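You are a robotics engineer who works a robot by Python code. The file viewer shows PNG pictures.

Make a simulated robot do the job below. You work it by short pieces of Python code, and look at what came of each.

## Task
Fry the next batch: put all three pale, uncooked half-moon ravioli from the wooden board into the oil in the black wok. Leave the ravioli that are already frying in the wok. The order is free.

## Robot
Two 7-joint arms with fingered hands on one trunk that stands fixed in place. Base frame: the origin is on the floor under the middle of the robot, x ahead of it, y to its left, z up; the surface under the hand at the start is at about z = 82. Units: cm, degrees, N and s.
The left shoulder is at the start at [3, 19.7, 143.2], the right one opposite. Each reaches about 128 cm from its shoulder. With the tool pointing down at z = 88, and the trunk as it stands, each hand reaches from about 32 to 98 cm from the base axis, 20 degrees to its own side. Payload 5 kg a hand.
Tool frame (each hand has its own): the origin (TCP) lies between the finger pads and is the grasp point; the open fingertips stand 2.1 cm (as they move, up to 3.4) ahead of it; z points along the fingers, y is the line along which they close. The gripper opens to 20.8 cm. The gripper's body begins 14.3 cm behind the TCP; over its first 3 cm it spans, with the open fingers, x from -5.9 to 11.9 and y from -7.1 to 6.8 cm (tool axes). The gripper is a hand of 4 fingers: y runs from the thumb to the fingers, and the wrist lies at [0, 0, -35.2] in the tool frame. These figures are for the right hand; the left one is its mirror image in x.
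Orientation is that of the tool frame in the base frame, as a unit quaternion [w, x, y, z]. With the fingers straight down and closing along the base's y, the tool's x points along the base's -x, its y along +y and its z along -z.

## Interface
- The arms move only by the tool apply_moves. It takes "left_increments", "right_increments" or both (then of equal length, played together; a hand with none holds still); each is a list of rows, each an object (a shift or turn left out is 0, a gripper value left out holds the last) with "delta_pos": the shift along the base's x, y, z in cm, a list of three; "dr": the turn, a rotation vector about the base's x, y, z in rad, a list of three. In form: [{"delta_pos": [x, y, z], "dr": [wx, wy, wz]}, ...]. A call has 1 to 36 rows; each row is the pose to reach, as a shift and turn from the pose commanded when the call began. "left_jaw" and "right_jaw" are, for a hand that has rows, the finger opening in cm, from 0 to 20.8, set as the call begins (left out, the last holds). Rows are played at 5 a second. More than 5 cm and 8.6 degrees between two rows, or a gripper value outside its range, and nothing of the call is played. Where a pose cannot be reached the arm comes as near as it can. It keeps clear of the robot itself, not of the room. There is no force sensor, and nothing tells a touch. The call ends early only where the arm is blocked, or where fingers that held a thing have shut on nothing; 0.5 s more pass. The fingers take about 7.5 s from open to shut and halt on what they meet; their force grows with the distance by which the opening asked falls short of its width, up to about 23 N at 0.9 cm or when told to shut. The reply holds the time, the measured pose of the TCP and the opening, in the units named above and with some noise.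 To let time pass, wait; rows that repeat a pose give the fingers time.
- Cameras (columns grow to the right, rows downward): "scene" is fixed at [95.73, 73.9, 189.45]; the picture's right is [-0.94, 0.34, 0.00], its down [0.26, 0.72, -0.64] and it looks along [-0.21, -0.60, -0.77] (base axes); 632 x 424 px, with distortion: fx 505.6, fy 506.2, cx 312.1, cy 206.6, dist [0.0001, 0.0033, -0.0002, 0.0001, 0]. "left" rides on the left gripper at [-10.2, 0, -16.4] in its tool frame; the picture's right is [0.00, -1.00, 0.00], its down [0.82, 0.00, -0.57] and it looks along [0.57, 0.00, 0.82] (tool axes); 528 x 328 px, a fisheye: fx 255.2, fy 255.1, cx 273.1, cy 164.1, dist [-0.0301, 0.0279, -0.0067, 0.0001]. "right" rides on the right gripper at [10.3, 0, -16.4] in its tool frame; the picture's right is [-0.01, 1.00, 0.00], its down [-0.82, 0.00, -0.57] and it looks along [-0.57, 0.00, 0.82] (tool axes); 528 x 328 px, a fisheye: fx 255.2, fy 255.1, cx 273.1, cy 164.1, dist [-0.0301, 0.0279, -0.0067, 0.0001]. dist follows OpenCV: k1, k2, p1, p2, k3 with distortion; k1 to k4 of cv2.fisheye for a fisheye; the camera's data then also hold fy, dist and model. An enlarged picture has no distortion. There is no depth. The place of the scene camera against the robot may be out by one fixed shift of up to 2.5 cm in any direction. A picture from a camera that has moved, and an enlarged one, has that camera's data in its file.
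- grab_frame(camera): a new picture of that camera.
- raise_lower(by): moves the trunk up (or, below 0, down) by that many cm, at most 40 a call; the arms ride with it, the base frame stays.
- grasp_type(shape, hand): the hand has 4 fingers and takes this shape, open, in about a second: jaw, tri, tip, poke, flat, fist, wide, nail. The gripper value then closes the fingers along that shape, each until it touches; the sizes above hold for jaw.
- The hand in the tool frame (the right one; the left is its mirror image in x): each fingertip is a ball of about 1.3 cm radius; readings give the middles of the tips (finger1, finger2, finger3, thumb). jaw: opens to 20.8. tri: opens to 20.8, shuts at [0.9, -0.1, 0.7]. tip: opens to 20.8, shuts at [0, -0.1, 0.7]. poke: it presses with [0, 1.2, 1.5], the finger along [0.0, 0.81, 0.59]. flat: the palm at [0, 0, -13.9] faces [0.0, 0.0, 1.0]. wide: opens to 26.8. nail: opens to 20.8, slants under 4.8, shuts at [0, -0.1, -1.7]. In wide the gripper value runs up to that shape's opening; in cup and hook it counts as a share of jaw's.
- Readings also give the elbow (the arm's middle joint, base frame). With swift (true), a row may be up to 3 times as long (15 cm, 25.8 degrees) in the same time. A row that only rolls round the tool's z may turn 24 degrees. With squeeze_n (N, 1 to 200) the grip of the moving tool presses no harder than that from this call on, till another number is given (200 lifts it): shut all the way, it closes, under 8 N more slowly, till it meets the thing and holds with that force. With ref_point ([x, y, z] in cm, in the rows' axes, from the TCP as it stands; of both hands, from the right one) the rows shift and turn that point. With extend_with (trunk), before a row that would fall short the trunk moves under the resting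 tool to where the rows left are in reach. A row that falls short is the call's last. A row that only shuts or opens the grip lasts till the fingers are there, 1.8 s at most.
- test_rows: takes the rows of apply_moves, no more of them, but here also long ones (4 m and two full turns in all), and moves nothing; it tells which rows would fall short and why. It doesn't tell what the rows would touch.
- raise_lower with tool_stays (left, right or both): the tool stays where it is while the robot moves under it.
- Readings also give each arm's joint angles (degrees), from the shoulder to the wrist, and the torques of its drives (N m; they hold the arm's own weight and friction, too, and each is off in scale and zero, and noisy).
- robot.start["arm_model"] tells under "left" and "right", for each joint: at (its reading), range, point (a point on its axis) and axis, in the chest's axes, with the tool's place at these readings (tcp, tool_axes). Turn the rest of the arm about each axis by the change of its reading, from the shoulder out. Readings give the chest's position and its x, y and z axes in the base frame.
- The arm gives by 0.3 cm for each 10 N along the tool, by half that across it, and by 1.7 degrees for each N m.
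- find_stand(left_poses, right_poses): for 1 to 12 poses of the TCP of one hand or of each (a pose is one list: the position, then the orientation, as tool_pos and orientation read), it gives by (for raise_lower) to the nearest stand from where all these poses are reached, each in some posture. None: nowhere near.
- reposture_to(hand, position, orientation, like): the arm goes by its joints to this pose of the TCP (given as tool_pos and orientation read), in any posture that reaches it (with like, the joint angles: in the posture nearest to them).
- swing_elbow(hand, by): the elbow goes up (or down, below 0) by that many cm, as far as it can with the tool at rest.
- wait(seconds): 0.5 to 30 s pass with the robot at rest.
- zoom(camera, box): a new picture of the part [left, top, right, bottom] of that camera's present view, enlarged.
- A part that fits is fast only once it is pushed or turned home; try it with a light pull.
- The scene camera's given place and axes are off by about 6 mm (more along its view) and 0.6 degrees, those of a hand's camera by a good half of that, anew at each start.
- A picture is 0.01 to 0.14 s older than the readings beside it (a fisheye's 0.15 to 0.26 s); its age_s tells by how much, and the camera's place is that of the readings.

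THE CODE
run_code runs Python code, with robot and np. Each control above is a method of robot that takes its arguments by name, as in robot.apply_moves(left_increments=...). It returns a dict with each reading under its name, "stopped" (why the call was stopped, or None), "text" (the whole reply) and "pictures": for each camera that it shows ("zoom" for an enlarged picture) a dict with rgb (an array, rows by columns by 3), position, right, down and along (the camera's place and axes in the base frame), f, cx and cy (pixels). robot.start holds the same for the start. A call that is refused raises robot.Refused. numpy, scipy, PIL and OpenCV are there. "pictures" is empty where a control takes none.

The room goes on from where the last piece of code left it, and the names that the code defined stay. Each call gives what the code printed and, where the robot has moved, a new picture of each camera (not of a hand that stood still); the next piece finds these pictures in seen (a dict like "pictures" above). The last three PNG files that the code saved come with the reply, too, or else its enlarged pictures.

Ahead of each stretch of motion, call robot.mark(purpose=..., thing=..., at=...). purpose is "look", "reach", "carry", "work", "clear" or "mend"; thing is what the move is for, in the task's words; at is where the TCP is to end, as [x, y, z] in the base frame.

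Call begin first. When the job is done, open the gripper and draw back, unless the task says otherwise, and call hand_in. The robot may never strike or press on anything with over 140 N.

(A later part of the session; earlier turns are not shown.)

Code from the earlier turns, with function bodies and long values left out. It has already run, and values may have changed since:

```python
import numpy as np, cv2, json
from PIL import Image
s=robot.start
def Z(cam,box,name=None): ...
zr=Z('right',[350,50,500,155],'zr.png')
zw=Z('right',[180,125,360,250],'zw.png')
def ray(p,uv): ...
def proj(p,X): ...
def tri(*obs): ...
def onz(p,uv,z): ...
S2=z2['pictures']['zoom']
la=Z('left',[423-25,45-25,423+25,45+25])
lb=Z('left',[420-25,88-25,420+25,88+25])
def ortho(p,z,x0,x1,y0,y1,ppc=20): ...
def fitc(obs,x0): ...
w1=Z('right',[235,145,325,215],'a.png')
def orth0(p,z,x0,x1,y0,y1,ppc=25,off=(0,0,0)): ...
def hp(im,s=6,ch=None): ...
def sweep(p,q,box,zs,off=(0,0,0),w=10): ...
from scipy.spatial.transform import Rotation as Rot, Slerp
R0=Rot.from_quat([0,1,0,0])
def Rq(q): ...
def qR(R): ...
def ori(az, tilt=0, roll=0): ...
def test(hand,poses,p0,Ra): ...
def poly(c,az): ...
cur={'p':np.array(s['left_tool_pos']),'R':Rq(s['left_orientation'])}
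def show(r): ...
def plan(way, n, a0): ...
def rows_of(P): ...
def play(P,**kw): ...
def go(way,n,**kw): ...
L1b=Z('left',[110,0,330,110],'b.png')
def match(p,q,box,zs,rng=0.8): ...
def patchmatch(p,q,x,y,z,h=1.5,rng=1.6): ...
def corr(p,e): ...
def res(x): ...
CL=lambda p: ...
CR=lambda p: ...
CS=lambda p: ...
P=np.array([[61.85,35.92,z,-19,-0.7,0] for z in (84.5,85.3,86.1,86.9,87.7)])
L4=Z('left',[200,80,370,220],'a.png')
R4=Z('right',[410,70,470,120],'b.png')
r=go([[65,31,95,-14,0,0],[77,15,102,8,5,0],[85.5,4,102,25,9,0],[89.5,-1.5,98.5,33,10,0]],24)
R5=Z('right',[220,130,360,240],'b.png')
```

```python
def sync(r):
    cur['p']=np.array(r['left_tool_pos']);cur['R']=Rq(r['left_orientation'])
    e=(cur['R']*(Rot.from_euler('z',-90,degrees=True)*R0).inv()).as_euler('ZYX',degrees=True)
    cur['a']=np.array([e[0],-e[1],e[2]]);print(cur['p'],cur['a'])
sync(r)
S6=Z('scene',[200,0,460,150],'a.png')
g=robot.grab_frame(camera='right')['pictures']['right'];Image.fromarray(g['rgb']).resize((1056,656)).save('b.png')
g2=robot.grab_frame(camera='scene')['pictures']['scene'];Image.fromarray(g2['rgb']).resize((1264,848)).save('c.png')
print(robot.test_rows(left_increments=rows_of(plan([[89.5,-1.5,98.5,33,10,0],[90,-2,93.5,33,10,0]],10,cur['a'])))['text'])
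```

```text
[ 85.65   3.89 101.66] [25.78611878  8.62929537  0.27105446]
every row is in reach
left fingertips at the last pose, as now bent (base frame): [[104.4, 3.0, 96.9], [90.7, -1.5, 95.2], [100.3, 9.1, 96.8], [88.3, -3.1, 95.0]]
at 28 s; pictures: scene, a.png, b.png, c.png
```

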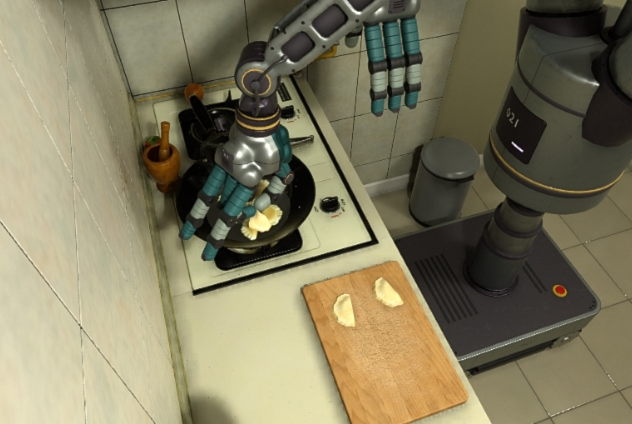

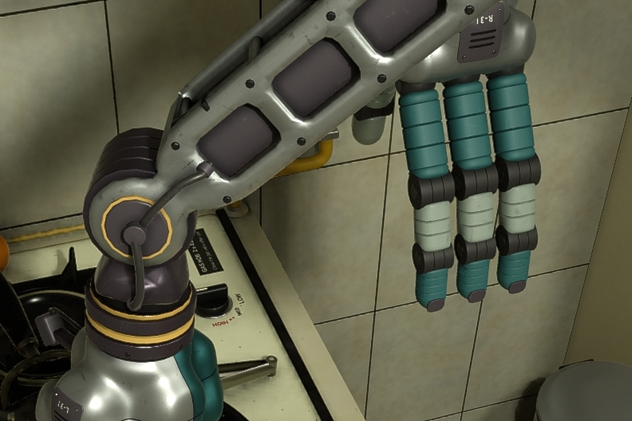

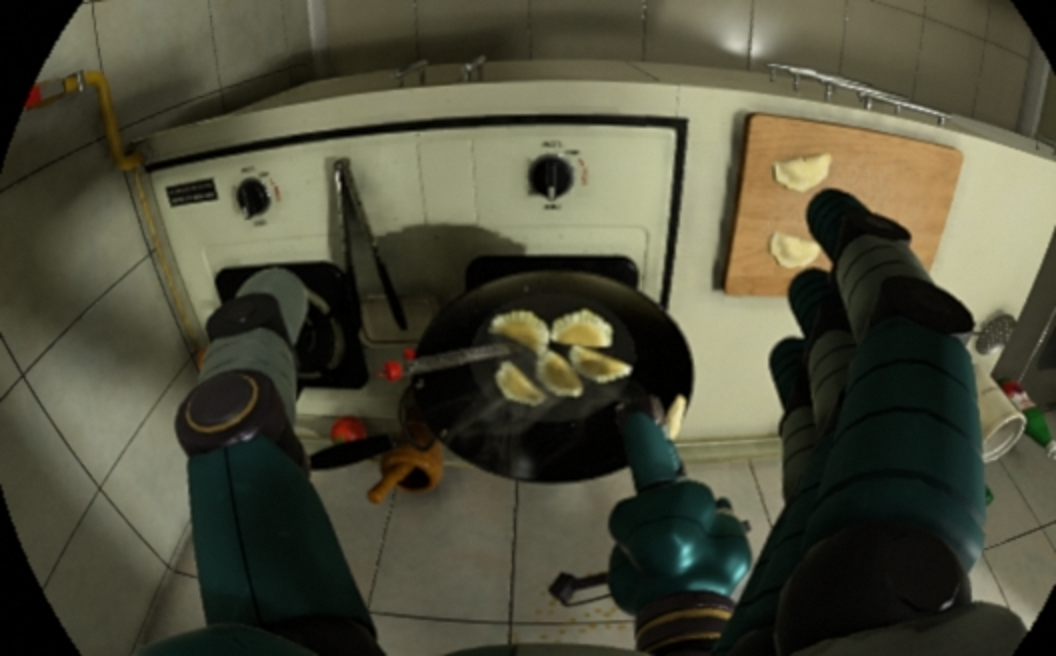

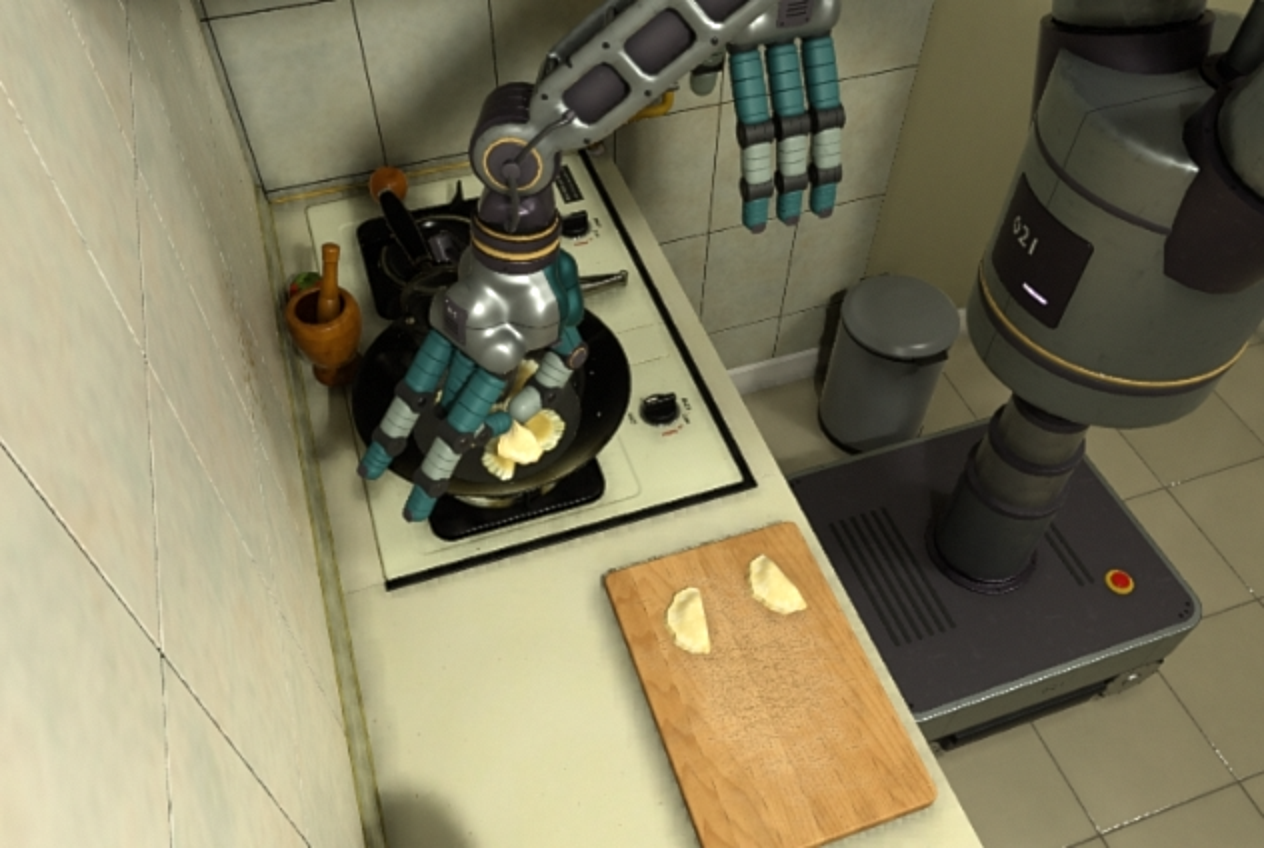

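```python
def fk(hand,r):
    m=s['arm_model'][hand];P=np.array(m['point']+[m['tcp']]);A=np.array(m['axis']);q=np.radians(np.array(r[hand+'_joint angles'])-m['at'])
    for i in range(7):
        R=Rot.from_rotvec(A[i]*q[i]);P[i+1:]=R.apply(P[i+1:]-P[i])+P[i]
        if i<6: A[i+1:]=R.apply(A[i+1:])
    C=np.array(r['chest axes']);return P@C+r['chest position'],A@C
def clear(r):
    PL,AL=fk('left',r);PR,AR=fk('right',r)
    d=lambda P:np.vstack([np.linspace(P[i],P[i+1],30) for i in range(2,7)])
    a,b=d(PL),d(PR);D=np.linalg.norm(a[:,None]-b[None],axis=2);i,j=np.unravel_index(D.argmin(),D.shape)
    return D.min().round(1),a[i].round(1),b[j].round(1)
print(fk('left',r)[0].round(1));print(fk('right',r)[0].round(1));print(clear(r))
print(g['position'],g['along'],g['right'])
zr2=Z('right',[350,50,500,155])
a=cv2.cvtColor(zr['rgb'],7).astype('f4')[130:300,40:200];b=cv2.cvtColor(zr2['rgb'],7).astype('f4')[130:300,40:200]
print(cv2.phaseCorrelate(a,b))
L6=Z('left',[260,0,450,115],'a.png')
L7=Z('left',[0,0,528,328],'b.png')
gl=robot.grab_frame(camera='left')['pictures']['left'];Image.fromarray(gl['rgb']).resize((1056,656),Image.BICUBIC).save('b.png')
```

```text
[[  3.1  13.4 126.5]
 [  3.1  19.5 143.2]
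 [ 15.3  17.1 150.3]
 [ 46.   10.9 163. ]
 [ 59.    7.5 156.9]
 [ 80.7   1.3 137.1]
 [ 81.6   1.8 130.2]
 [ 85.5   3.8 102.3]]
[[  3.1 -13.8 126.5]
 [  3.1 -19.9 143.2]
 [  7.9 -22.4 156.5]
 [ 23.2 -26.5 186.3]
 [ 35.2 -20.7 179.9]
 [ 54.1  -8.6 160. ]
 [ 54.1  -8.6 153. ]
 [ 54.3  -8.6 124.8]]
(np.float64(16.9), array([ 58.6,   7.7, 157.1]), array([ 54.1,  -8.6, 157.1]))
[ 44.44  -8.49 140.61] [ 0.5698 -0.0048 -0.8218] [ 0.0054  1.     -0.002 ]
((0.7408397919403455, 0.44866663243372784), 0.809791595670912)
at 28 s; pictures: a.png, b.png
```

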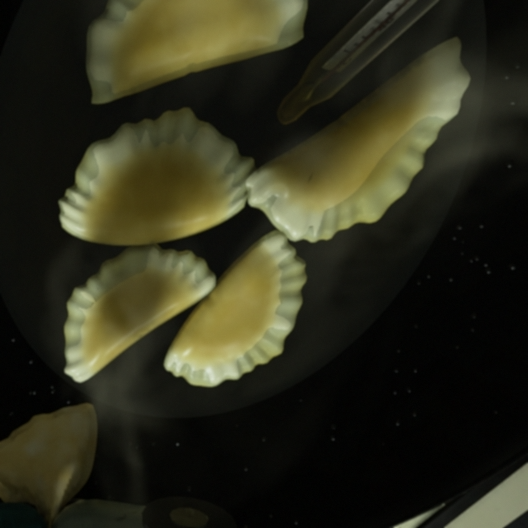

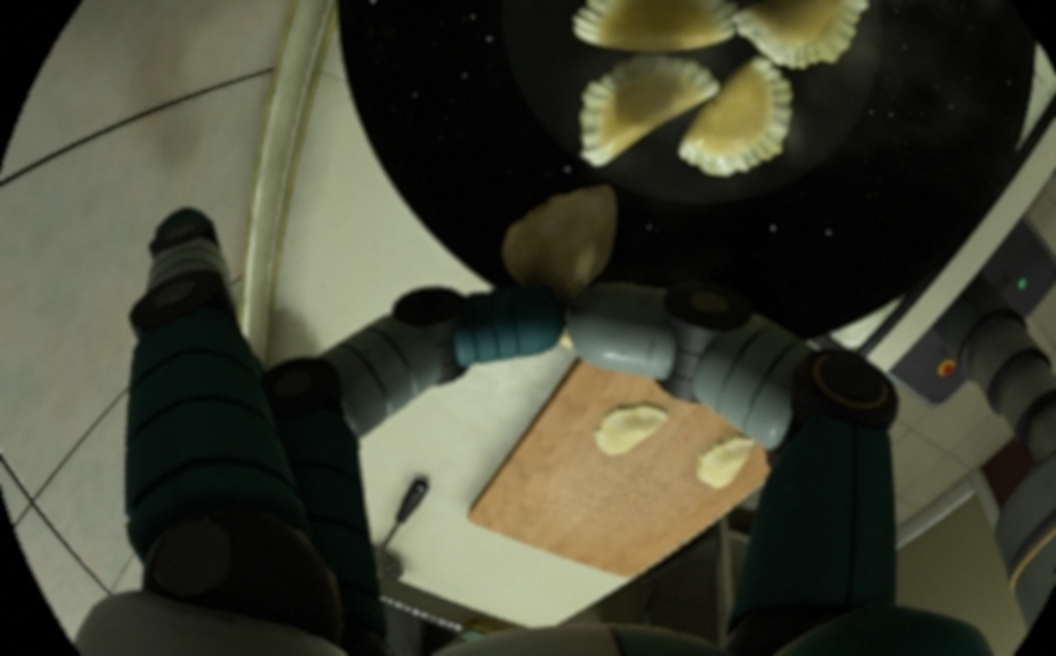

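```python
for k,(a,b,c) in {'F1tip':((74,380),(347,259),(325,325)),'F3tip':((94,103),(199,305),None),'F5tip':((457,39),(94,188),(340,186)),'F4tip':((166,365),(310,212),(356,294))}.items():
    print(k,tri((CL(L6),a),(CR(R5),b)), tri((CL(L6),a),(CS(S2),c)) if c else '')
rimL=[(339/2,20/2),(358/2,120/2),(400/2,207/2),(480/2,280/2),(1033/2,70/2),(1015/2,150/2),(860/2,320/2)]
print('rim',fitc([(CL(gl),rimL),(CS(S2),[(141,235),(469,210),(300,101),(300,348),(200,137),(420,305),(180,307),(420,130)]),(CR(zw),[(478,258),(280,115),(280,408),(87,255),(150,153),(420,155),(420,366),(150,373)])],[84,-7,98,18]))
print('oil',fitc([(CL(L6),[(170,418),(485,110),(400,320),(30,350),(300,390)]),(CS(S2),[(214,258),(409,248),(310,180),(310,331)]),(CR(zw),[(173,230),(393,230),(280,145),(280,320)])],[84,-7,91,11]))
bx=(70,100,-23,7)
Image.fromarray(np.hstack([ortho(CR(w1),90.2,*bx,20),ortho(CR(R5),90.2,*bx,20)])).save('a.png')
print('wall',onz(CL(gl),(262/2,150/2),83),onz(CL(gl),(290/2,150/2),82))
```

```text
F1tip (array([86.28,  2.12, 89.93]), [0.1, 0.1]) (array([86.12,  2.07, 89.79]), [0.15, 0.15])
F3tip (array([91.26, -8.64, 89.36]), [0.08, 0.08]) 
F5tip (array([ 79.8 , -15.76,  90.11]), [0.1, 0.1]) (array([ 79.63, -15.97,  89.94]), [0.12, 0.12])
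F4tip (array([82.21, -0.86, 89.68]), [0.17, 0.17]) (array([82.  , -1.  , 89.47]), [0.16, 0.16])
rim (array([85.  , -7.81, 96.07, 16.81]), array([-0.13, -0.07,  0.17, -0.19, -0.2 , -0.2 , -0.37, -0.04,  0.23,  0.23,  0.1 , -0.07,  0.14, -0.38,  0.18,  0.17, -0.12, -0.03, -0.04, -0.04,  0.13,  0.23,  0.29]))
oil (array([84.8 , -7.73, 90.11, 10.45]), array([-0.46,  0.02,  0.54, -0.04, -0.07,  0.05, -0.04, -0.06,  0.2 , -0.25,  0.05, -0.04,  0.09]))
wall [111.56  14.78  83.  ] [109.22  14.21  82.  ]
at 28 s; pictures: a.png
```

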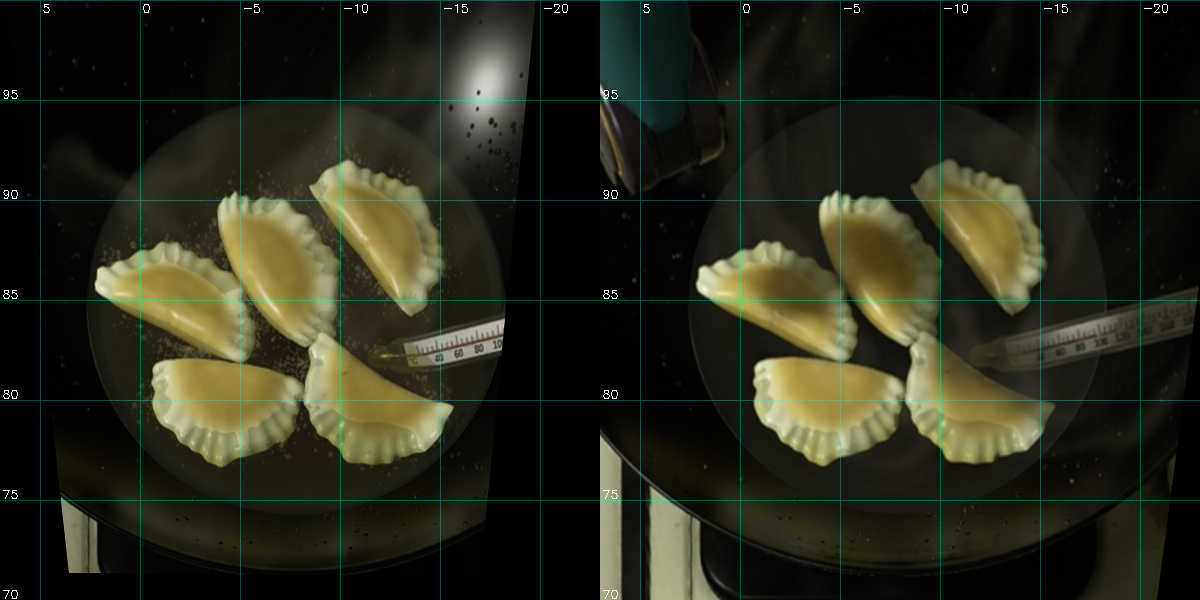

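```python
def intool(p,uv,xt):
    o,d=ray(p,uv);o=cur['R'].inv().apply(o-cur['p']);d=cur['R'].inv().apply(d);return (o+d*(xt-o[0])/d[0]).round(1)
print('DIP',intool(CL(gl),(430/2,303/2),-1.5),'PIP',intool(CL(gl),(295/2,380/2),-1.6))
robot.mark(purpose='carry',thing='first uncooked raviolo into the oil in the wok',at=[90.5,-2.3,93.1])
P=plan([[89.3,-1.0,98.5,33,13,0],[90.5,-2.3,93.2,35,15,0]],14,cur['a'])
P=np.vstack([np.tile(np.r_[cur['p'],cur['a']],(4,1)),P])
tt=np.clip(np.arange(1,19)/12,0,1);ss=3*tt**2-2*tt**3
rr=[{'delta_pos':[float(-2*u),float(-18*u),0.0]} for u in ss]
r=play(P,right_increments=rr)
print(r['right_tool_pos'],clear(r))
L8=Z('left',[170,40,400,240],'a.png')
R8=Z('right',[290,130,430,240],'b.png')
S8=Z('scene',[165,160,305,270],'c.png')
```

```text
DIP [-1.5  4.3 -2.5] PIP [-1.6  7.5 -6.6]
t: 30.6
left_tool_pos: [86.29, 3.14, 100.48]
left_orientation: [0.04, 0.51, 0.857, 0.072]
left_grip_width: 0.0
left_shape: nail
left_fingertips: [[-3.71, 15.11, -0.78], [0.0, 0.94, -1.49], [3.71, 14.94, -0.72], [-0.01, -1.72, -1.82]]
left_joint angles: [-21.4, 68.1, -18.4, 69.4, -13.4, 42.1, 51.5]
left_joint torques: [-20.12, -60.95, 0.77, -19.28, -0.73, -0.07, 0.04]
left_elbow: [46.41, 9.82, 161.83]
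right_tool_pos: [53.19, -20.39, 124.33]
right_orientation: [0.001, -0.001, 1.0, 0.001]
right_grip_width: 20.8
right_shape: jaw
right_fingertips: [[3.72, 11.64, 0.85], [0.0, 11.73, 0.84], [-3.7, 11.78, 0.73], [-0.07, -11.88, 0.58]]
right_joint angles: [-15.7, 15.2, -11.0, 121.7, -23.4, 47.3, -68.7]
right_joint torques: [-7.94, -38.54, 10.37, -19.25, -0.19, 0.33, 0.57]
right_elbow: [19.03, -31.85, 187.05]
left joints allow a turn about the tool's z of: [250.0, -160.0]
right joints allow a turn about the tool's z of: [310.0, -110.0]
trunk travel left (down, up): [-28.4, 20.6]
chest position: [0.43, -0.05, 143.01]
chest axes: [[1.0, -0.001, -0.0031], [0.001, 1.0, 0.0001], [0.0031, -0.0001, 1.0]]
stopped in row 9 (left hand): the arm was blocked; the commanded pose is now the measured one
t 30.6 stopped stopped in row 9 (left hand): the arm was blocked; the commanded pose is now the measured one pos [86.29, 3.14, 100.48] w 0.0 
 tips [[-3.71, 15.11, -0.78], [0.0, 0.94, -1.49], [3.71, 14.94, -0.72], [-0.01, -1.72, -1.82]] 
 q [-21.4, 68.1, -18.4, 69.4, -13.4, 42.1, 51.5] 
 tau [-20.12, -60.95, 0.77, -19.28, -0.73, -0.07, 0.04] elbow [46.41, 9.82, 161.83]
 tips base [[101.05, 6.92, 103.71], [86.89, 3.46, 102.1], [97.37, 13.36, 103.66], [84.55, 2.17, 101.99]]  rot err [ 0.38 -0.71  2.68]
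[53.19, -20.39, 124.33] (np.float64(27.5), array([ 59.9,   6. , 154.9]), array([ 52.6, -20.6, 154.6]))
at 31 s; pictures: scene, right, left, a.png, b.png, c.png
```

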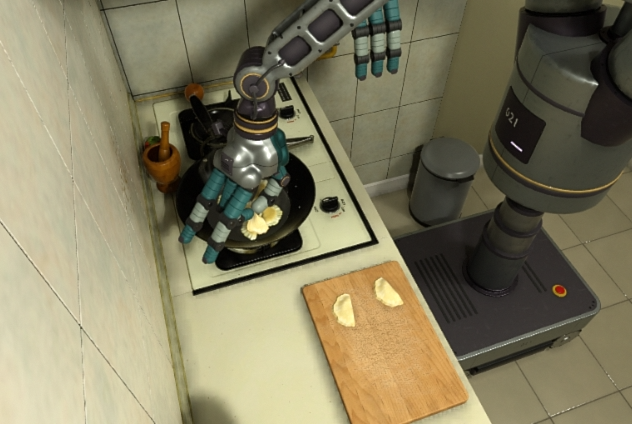

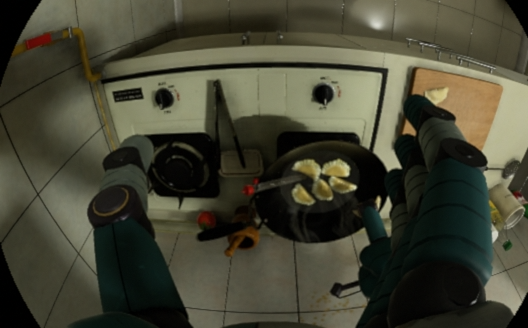

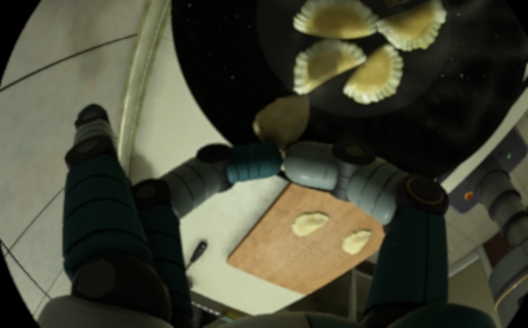

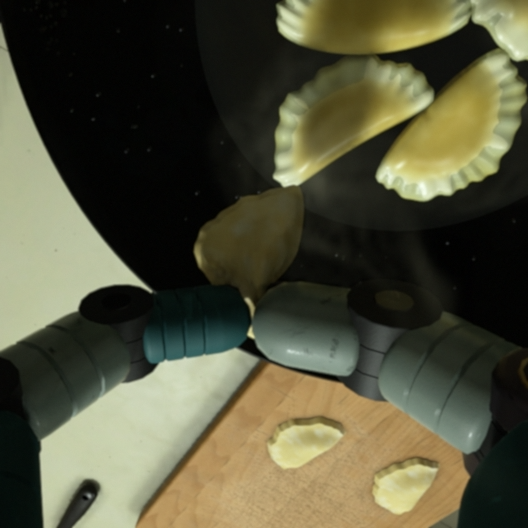

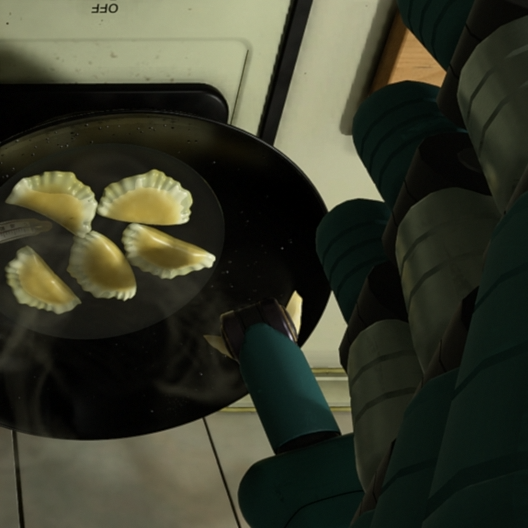

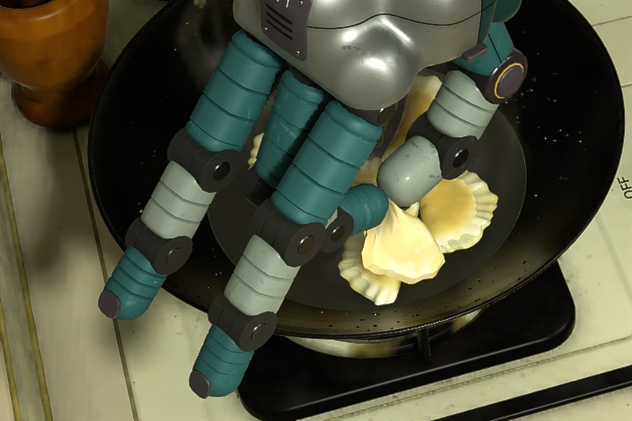

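```python
print(fk('left',r)[0].round(1))
robot.mark(purpose='mend',thing='lower the elbow after the blocked move, first raviolo held',at=[86.3,3.1,100.5])
r=robot.raise_lower(by=-22,tool_stays='left');print(r['text']);sync(r)
print(fk('left',r)[0].round(1),clear(r))
```

```text
[[  2.9  13.3 126.5]
 [  2.9  19.4 143.2]
 [ 15.3  16.7 149.9]
 [ 46.2   9.6 161.7]
 [ 59.1   6.2 155.6]
 [ 80.8   0.  135.7]
 [ 81.8   0.6 128.8]
 [ 85.9   3.  101. ]]
t: 34.7
left_tool_pos: [86.28, 3.17, 100.49]
left_orientation: [0.04, 0.51, 0.856, 0.072]
left_grip_width: 0.0
left_shape: nail
left_fingertips: [[-3.71, 15.11, -0.78], [0.0, 0.94, -1.49], [3.71, 14.94, -0.72], [-0.01, -1.72, -1.82]]
left_joint angles: [-26.2, 54.0, -18.3, 67.5, -13.3, 58.7, 49.3]
left_joint torques: [-18.07, -57.21, 1.79, -20.11, -0.91, -0.66, 0.05]
left_elbow: [40.47, 12.19, 150.52]
right_tool_pos: [53.14, -20.24, 102.13]
right_orientation: [0.001, -0.001, 1.0, 0.001]
right_grip_width: 20.8
right_shape: jaw
right_fingertips: [[3.72, 11.64, 0.85], [0.0, 11.73, 0.84], [-3.7, 11.78, 0.73], [-0.07, -11.88, 0.58]]
right_joint angles: [-15.7, 15.2, -11.0, 121.9, -23.4, 47.2, -68.6]
right_joint torques: [-9.56, -37.48, 9.69, -18.71, -0.1, 0.27, 0.57]
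right_elbow: [19.44, -31.52, 164.72]
trunk travel left (down, up): [-6.4, 42.6]
chest position: [0.5, -0.08, 120.97]
chest axes: [[1.0, 0.0, -0.0041], [0.0, 1.0, 0.0009], [0.0041, -0.0009, 1.0]]
[ 86.28   3.17 100.49] [28.40369019  9.44648718  0.28820455]
[[  3.   13.3 104.5]
 [  3.   19.4 121.2]
 [ 13.4  17.4 130.9]
 [ 40.5  11.9 150.3]
 [ 54.6   8.  148.2]
 [ 80.7   0.1 135.6]
 [ 81.7   0.7 128.7]
 [ 85.8   3.1 100.9]] (np.float64(28.8), array([ 63.6,   5.3, 143.9]), array([ 52.6, -20.6, 137.7]))
at 35 s; pictures: scene, right, left
```

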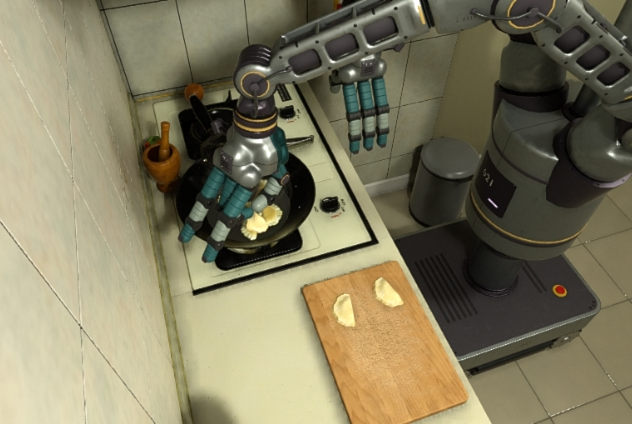

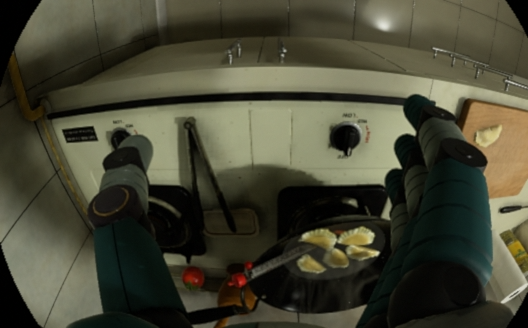

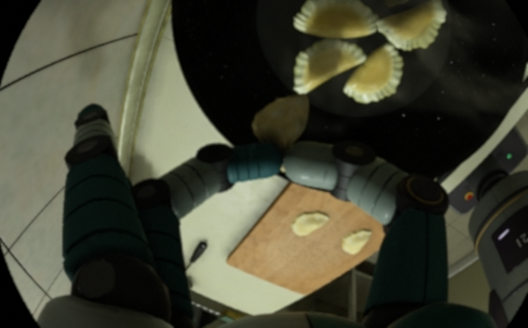

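```python
robot.mark(purpose='carry',thing='first uncooked raviolo into the oil in the wok',at=[90.5,-2.3,93.0])
r=go([[87.8,1.2,97.0,31,12,0],[90.5,-2.3,93.0,35,14,0]],12)
print(fk('left',r)[0].round(1),clear(r))
L8=Z('left',[170,40,400,240],'a.png')
R8=Z('right',[285,210,395,310],'b.png')
S8=Z('scene',[165,160,305,270],'c.png')
```

```text
t 38.2 stopped None pos [90.51, -2.07, 92.97] w 0.0 
 tips [[-3.71, 15.11, -0.78], [0.0, 0.94, -1.49], [3.71, 14.94, -0.72], [-0.01, -1.72, -1.82]] 
 q [-28.5, 65.4, -21.2, 59.0, -13.2, 55.5, 59.9] 
 tau [-18.25, -62.62, -0.63, -19.75, -1.14, -0.73, -0.06] elbow [43.51, 6.11, 143.6]
 tips base [[104.5, 3.18, 97.39], [90.96, -1.75, 94.64], [100.13, 9.18, 97.26], [88.78, -3.28, 94.32]]  rot err [-0.19 -0.11 -0.12]
[[  3.   13.3 104.4]
 [  3.   19.3 121.2]
 [ 14.5  15.5 128.9]
 [ 43.4   5.9 143.3]
 [ 57.3   1.4 140.9]
 [ 82.9  -7.  127.5]
 [ 84.3  -6.  120.7]
 [ 90.   -2.2  93.4]] (np.float64(22.5), array([ 59.9,   0.5, 139.5]), array([ 52.5, -20.6, 137.7]))
at 38 s; pictures: scene, left, a.png, b.png, c.png
```

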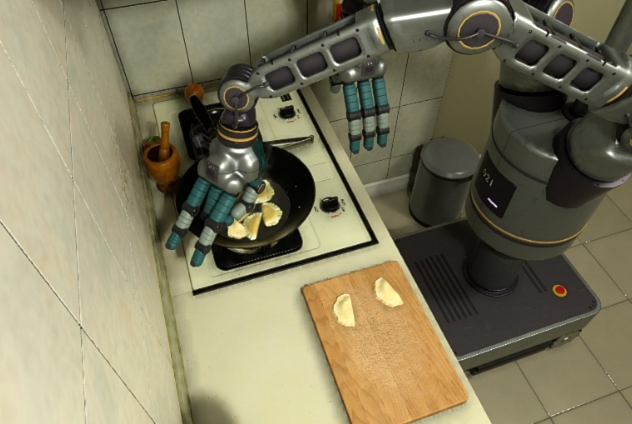

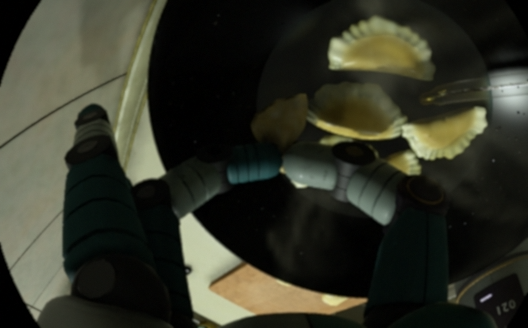

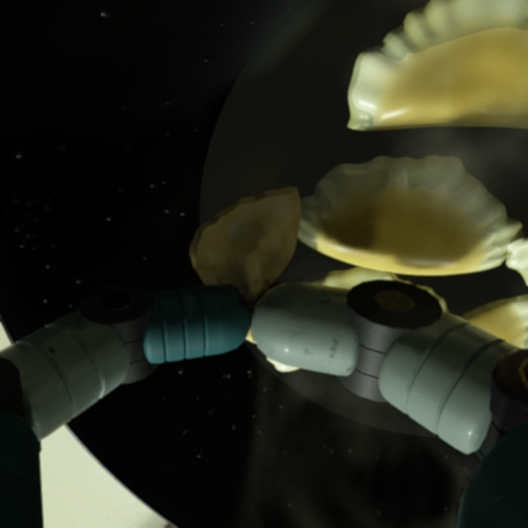

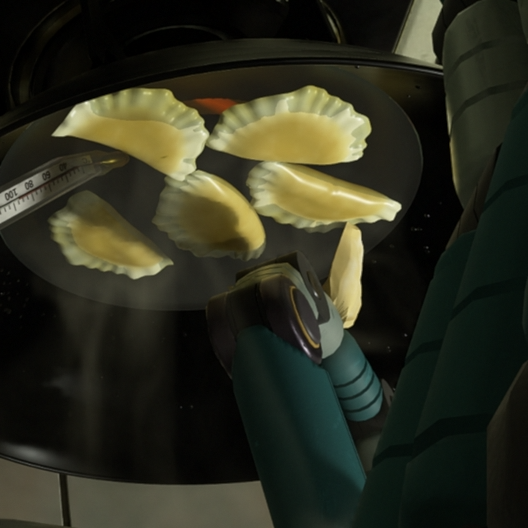

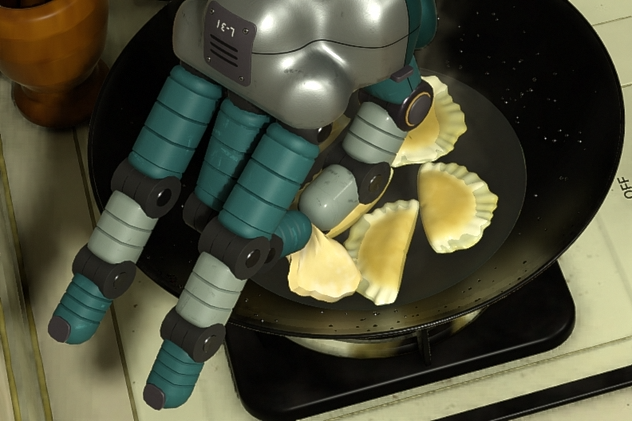

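```python
robot.mark(purpose='clear',thing='first raviolo, let go into the oil',at=[90.5,-2.3,93.0])
P=np.array([np.r_[cur['p'],cur['a']]])
r=play(P,left_jaw=4.8,squeeze_n=200)
L8=Z('left',[170,40,400,240],'a.png')
R8=Z('right',[285,210,395,310],'b.png')
S8=Z('scene',[165,160,305,270],'c.png')
```

```text
t 39.2 stopped None pos [90.52, -2.07, 92.99] w 4.85 
 tips [[-3.77, 16.44, -1.86], [0.04, 3.71, -1.55], [3.67, 16.57, -1.96], [-0.04, -3.97, -1.79]] 
 q [-28.5, 65.4, -21.2, 59.0, -13.2, 55.5, 59.9] 
 tau [-17.97, -61.5, -0.45, -20.25, -1.07, -0.6, -0.06] elbow [43.51, 6.11, 143.6]
 tips base [[105.38, 3.72, 98.78], [93.14, -0.18, 95.39], [101.21, 9.88, 98.88], [87.03, -4.55, 93.77]]  rot err [-0.19 -0.11 -0.12]
at 39 s; pictures: scene, left, a.png, b.png, c.png
```

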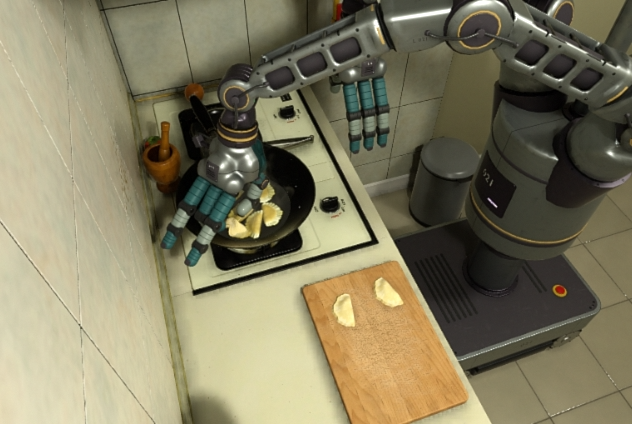

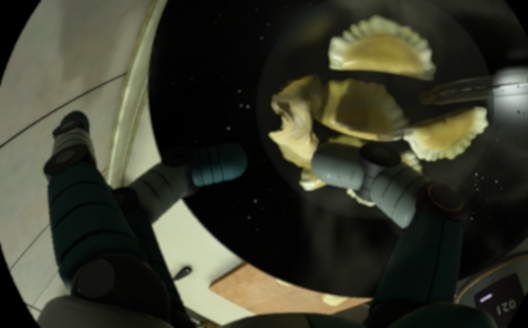

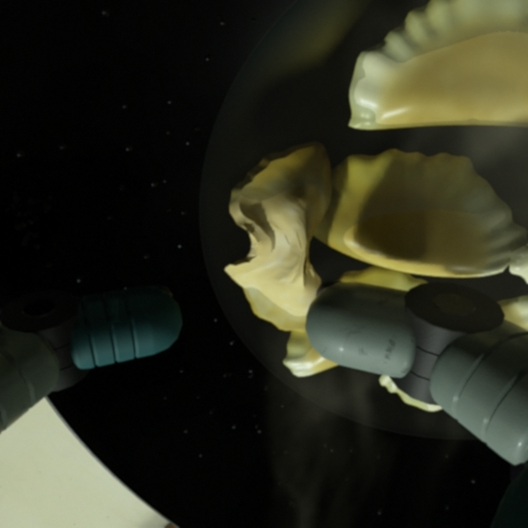

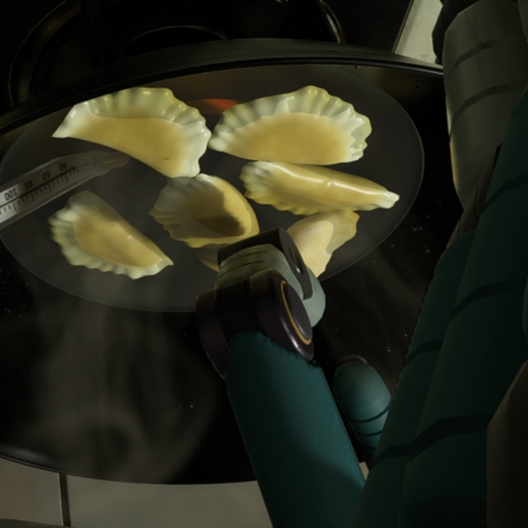

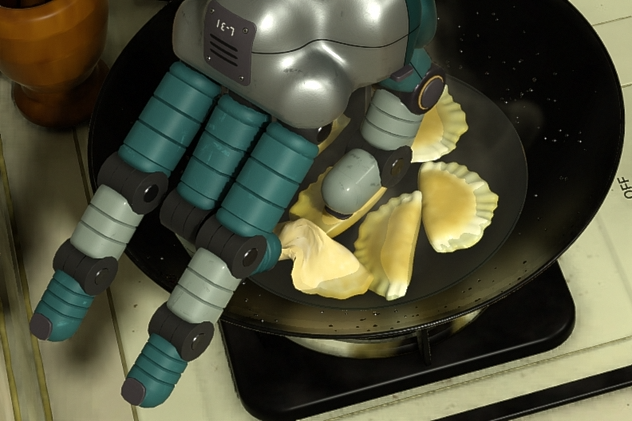

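```python
Image.fromarray(np.hstack([ortho(CL(L1b),84.3,65,77,18,30,50),ortho(CL(la),84.3,65,77,18,30,50)])).save('a.png')
Image.fromarray(np.hstack([ortho(CL(L1b),84.3,54,66,17,29,50),ortho(CL(lb),84.3,54,66,17,29,50)])).save('b.png')
L8=Z('left',[220,20,460,220],'c.png')
```

```text
at 39 s; pictures: a.png, b.png, c.png
```

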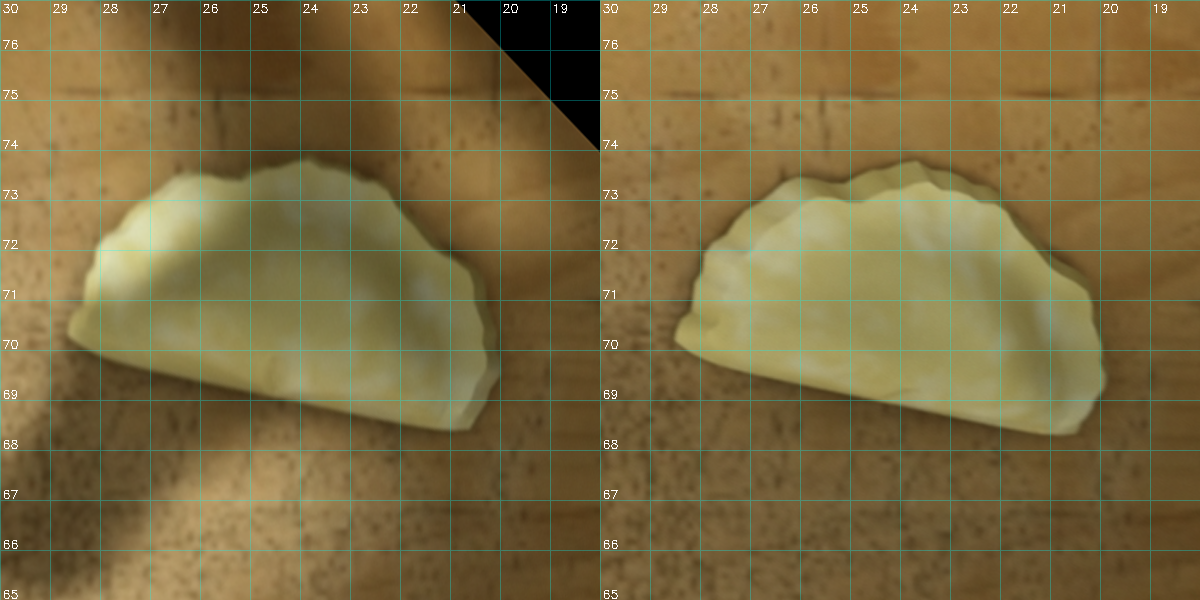

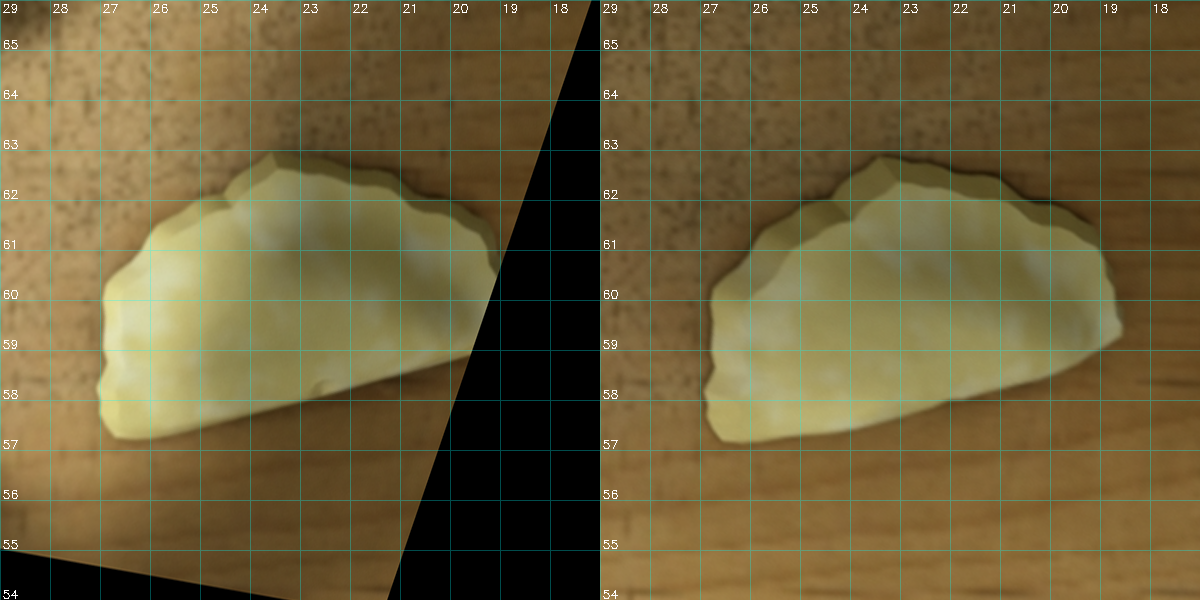

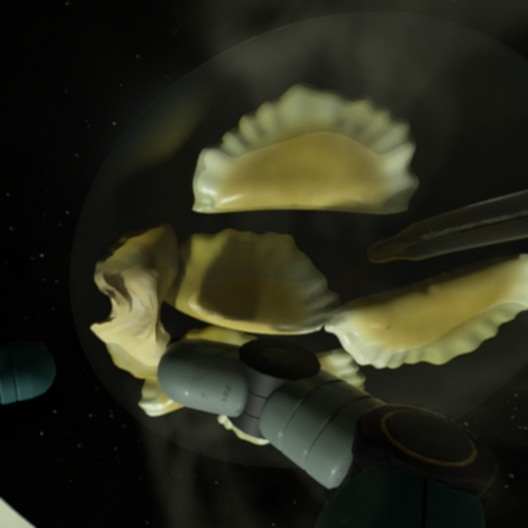

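```python
robot.mark(purpose='reach',thing='second uncooked raviolo on the wooden board',at=[71.45,24.2,84.0])
P=plan([[87.5,1.0,98.8,30,11,0],[80,12,100.3,10,6,0],[73,22.3,95,-8,1,0],[71.45,24.2,86.0,-12,-0.5,0]],22,cur['a'])
print(P.round(1)[::2])
r=play(P,left_jaw=5.3)
L9=Z('left',[200,80,370,220],'a.png')
Image.fromarray(ortho(CL(L9),84.3,65,77,18,30,50)).save('b.png')
S9=Z('scene',[195,160,305,255],'c.png')
```

```text
[[ 90.4  -2.2  93.3  34.9  13.9   0. ]
 [ 89.7  -1.5  95.3  33.9  13.1   0. ]
 [ 88.2   0.1  98.2  31.4  11.6   0. ]
 [ 85.9   3.1  99.4  26.4   9.8   0. ]
 [ 82.7   7.8 100.1  17.6   7.8   0. ]
 [ 79.4  12.9 100.3   8.4   5.6   0. ]
 [ 75.9  18.1  98.5  -0.6   3.2   0. ]
 [ 73.3  21.9  95.6  -7.2   1.3   0. ]
 [ 72.2  23.4  92.3 -10.1   0.3   0. ]
 [ 71.6  24.1  88.6 -11.6  -0.3   0. ]
 [ 71.5  24.2  86.3 -12.   -0.5   0. ]]
t 44.6 stopped None pos [71.5, 24.31, 85.87] w 5.12 
 tips [[-3.77, 16.44, -1.86], [-0.05, 4.0, -1.09], [3.67, 16.57, -1.96], [-0.04, -4.07, -1.43]] 
 q [-3.5, 43.5, -9.9, 95.2, -19.9, 42.5, -0.7] 
 tau [-15.81, -50.22, 5.91, -14.33, -0.17, -0.08, 0.01] elbow [38.71, 29.06, 151.54]
 tips base [[86.83, 17.24, 87.58], [75.42, 23.44, 86.92], [88.49, 24.5, 87.66], [67.52, 25.11, 87.34]]  rot err [-0.12  0.08  0.14]
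at 45 s; pictures: scene, left, a.png, b.png, c.png
```

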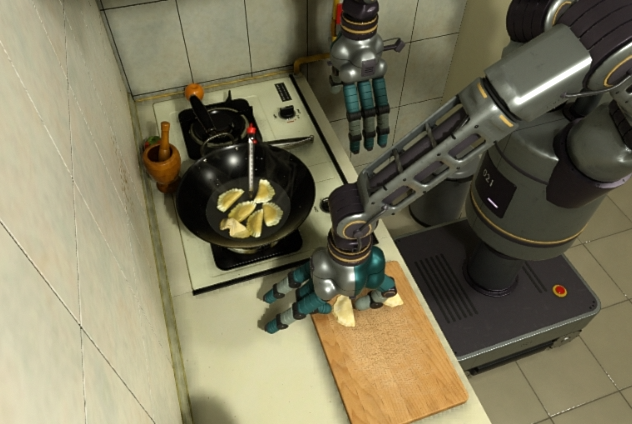

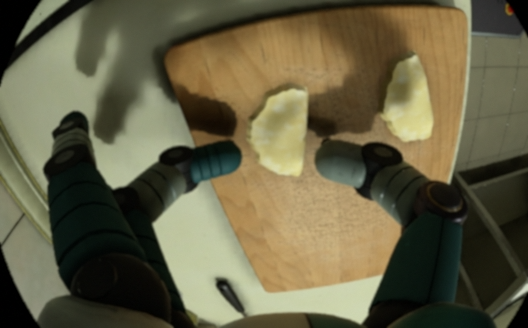

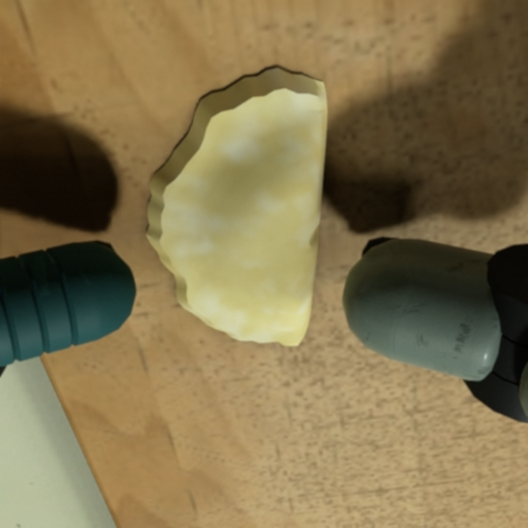

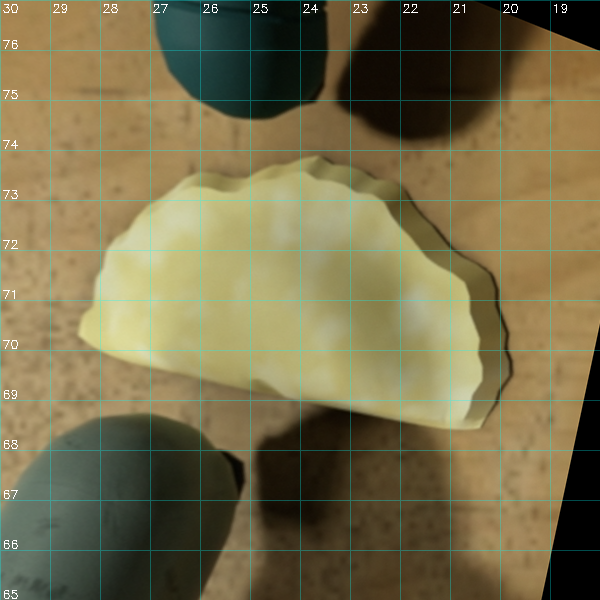

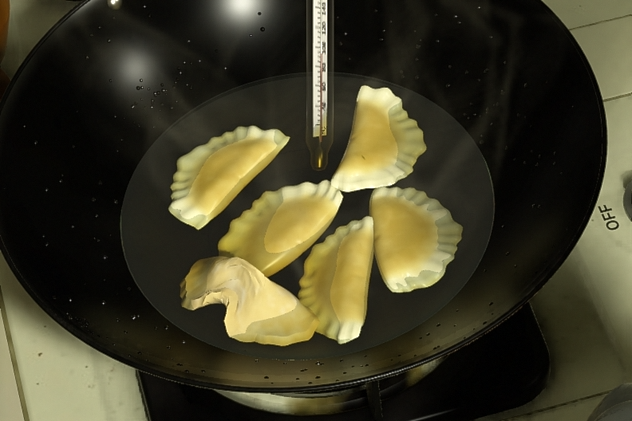

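```python
r=go([[71.47,24.15,84.35,-12,-0.7,0]],4)
P=np.array([[71.47,24.15,84.1,-12,-0.9,0],[71.47,24.15,83.98,-12,-1,0]]+[[71.47,24.15,83.95,-12,-1,0]]*2)
r=play(P,left_jaw=2.8)
L3=Z('left',[200,80,370,220],'a.png')
S4=Z('scene',[310,280,385,340],'b.png')
```

```text
t 45.8 stopped None pos [71.4, 24.42, 84.52] w 5.19 
 tips [[-3.77, 16.44, -1.86], [0.04, 3.86, -1.07], [3.67, 16.57, -1.96], [-0.04, -4.07, -1.43]] 
 q [-3.2, 44.6, -10.0, 95.3, -20.0, 41.1, -0.5] 
 tau [-15.52, -49.02, 5.77, -12.4, -0.14, 0.09, 0.05] elbow [39.27, 28.95, 150.83]
 tips base [[86.72, 17.33, 86.29], [75.19, 23.66, 85.57], [88.38, 24.58, 86.38], [67.42, 25.22, 85.97]]  rot err [-0.11 -0.36  0.07]
t 47.1 stopped None pos [71.3, 24.25, 83.92] w 2.18 
 tips [[-3.67, 15.07, -0.99], [-0.05, 1.43, -2.16], [3.67, 15.24, -1.02], [0.05, -2.83, -2.09]] 
 q [-3.1, 45.3, -10.1, 94.9, -20.0, 41.3, -0.5] 
 tau [-15.35, -51.15, 6.1, -13.4, -0.09, -0.14, 0.0] elbow [39.95, 29.19, 150.47]
 tips base [[85.3, 17.54, 84.68], [72.72, 23.9, 86.06], [86.98, 24.69, 84.7], [68.57, 24.88, 86.05]]  rot err [-0.03 -0.1   0.07]
at 47 s; pictures: scene, left, a.png, b.png
```

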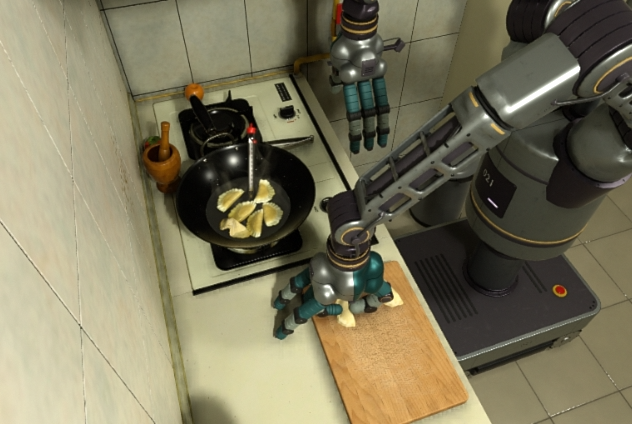

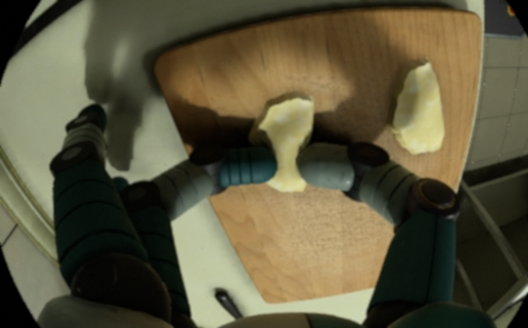

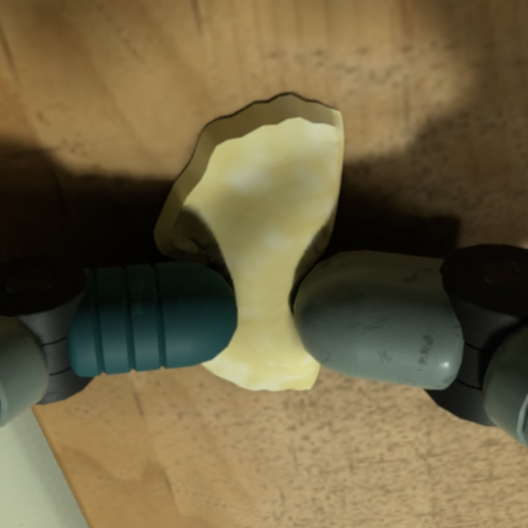

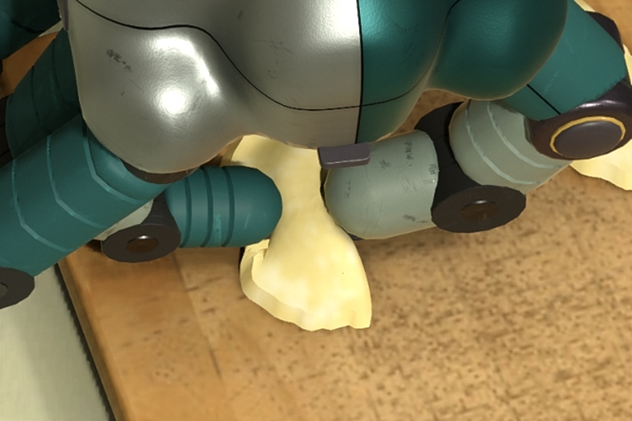

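```python
robot.mark(purpose='carry',thing='second uncooked raviolo into the oil in the wok',at=[77.0,-7.8,93.0])
P=np.array([[71.47,24.15,z,-12,-1,0] for z in (84.5,85.3,86.1,86.9,87.7)])
r=play(P)
L3=Z('left',[200,80,370,220],'a.png')
S4=Z('scene',[310,280,385,340],'b.png')
R9=Z('right',[285,210,395,310])
Image.fromarray(np.hstack([ortho(CS(S9),90.1,*bx,20),ortho(CR(R9),90.1,*bx,20)])).save('c.png')
```

```text
t 48.8 stopped None pos [71.38, 24.17, 87.6] w 2.13 
 tips [[-3.68, 16.17, -1.8], [-0.01, 2.53, -1.52], [3.74, 16.46, -1.94], [0.03, -2.78, -1.73]] 
 q [-4.1, 42.4, -9.8, 94.9, -19.7, 44.3, -0.7] 
 tau [-15.1, -49.85, 6.31, -14.89, 0.0, -0.02, -0.02] elbow [38.29, 29.2, 152.3]
 tips base [[86.46, 17.22, 89.19], [73.87, 23.63, 89.09], [88.28, 24.42, 89.33], [68.69, 24.77, 89.37]]  rot err [-0.05 -0.26  0.07]
at 49 s; pictures: scene, left, a.png, b.png, c.png
```

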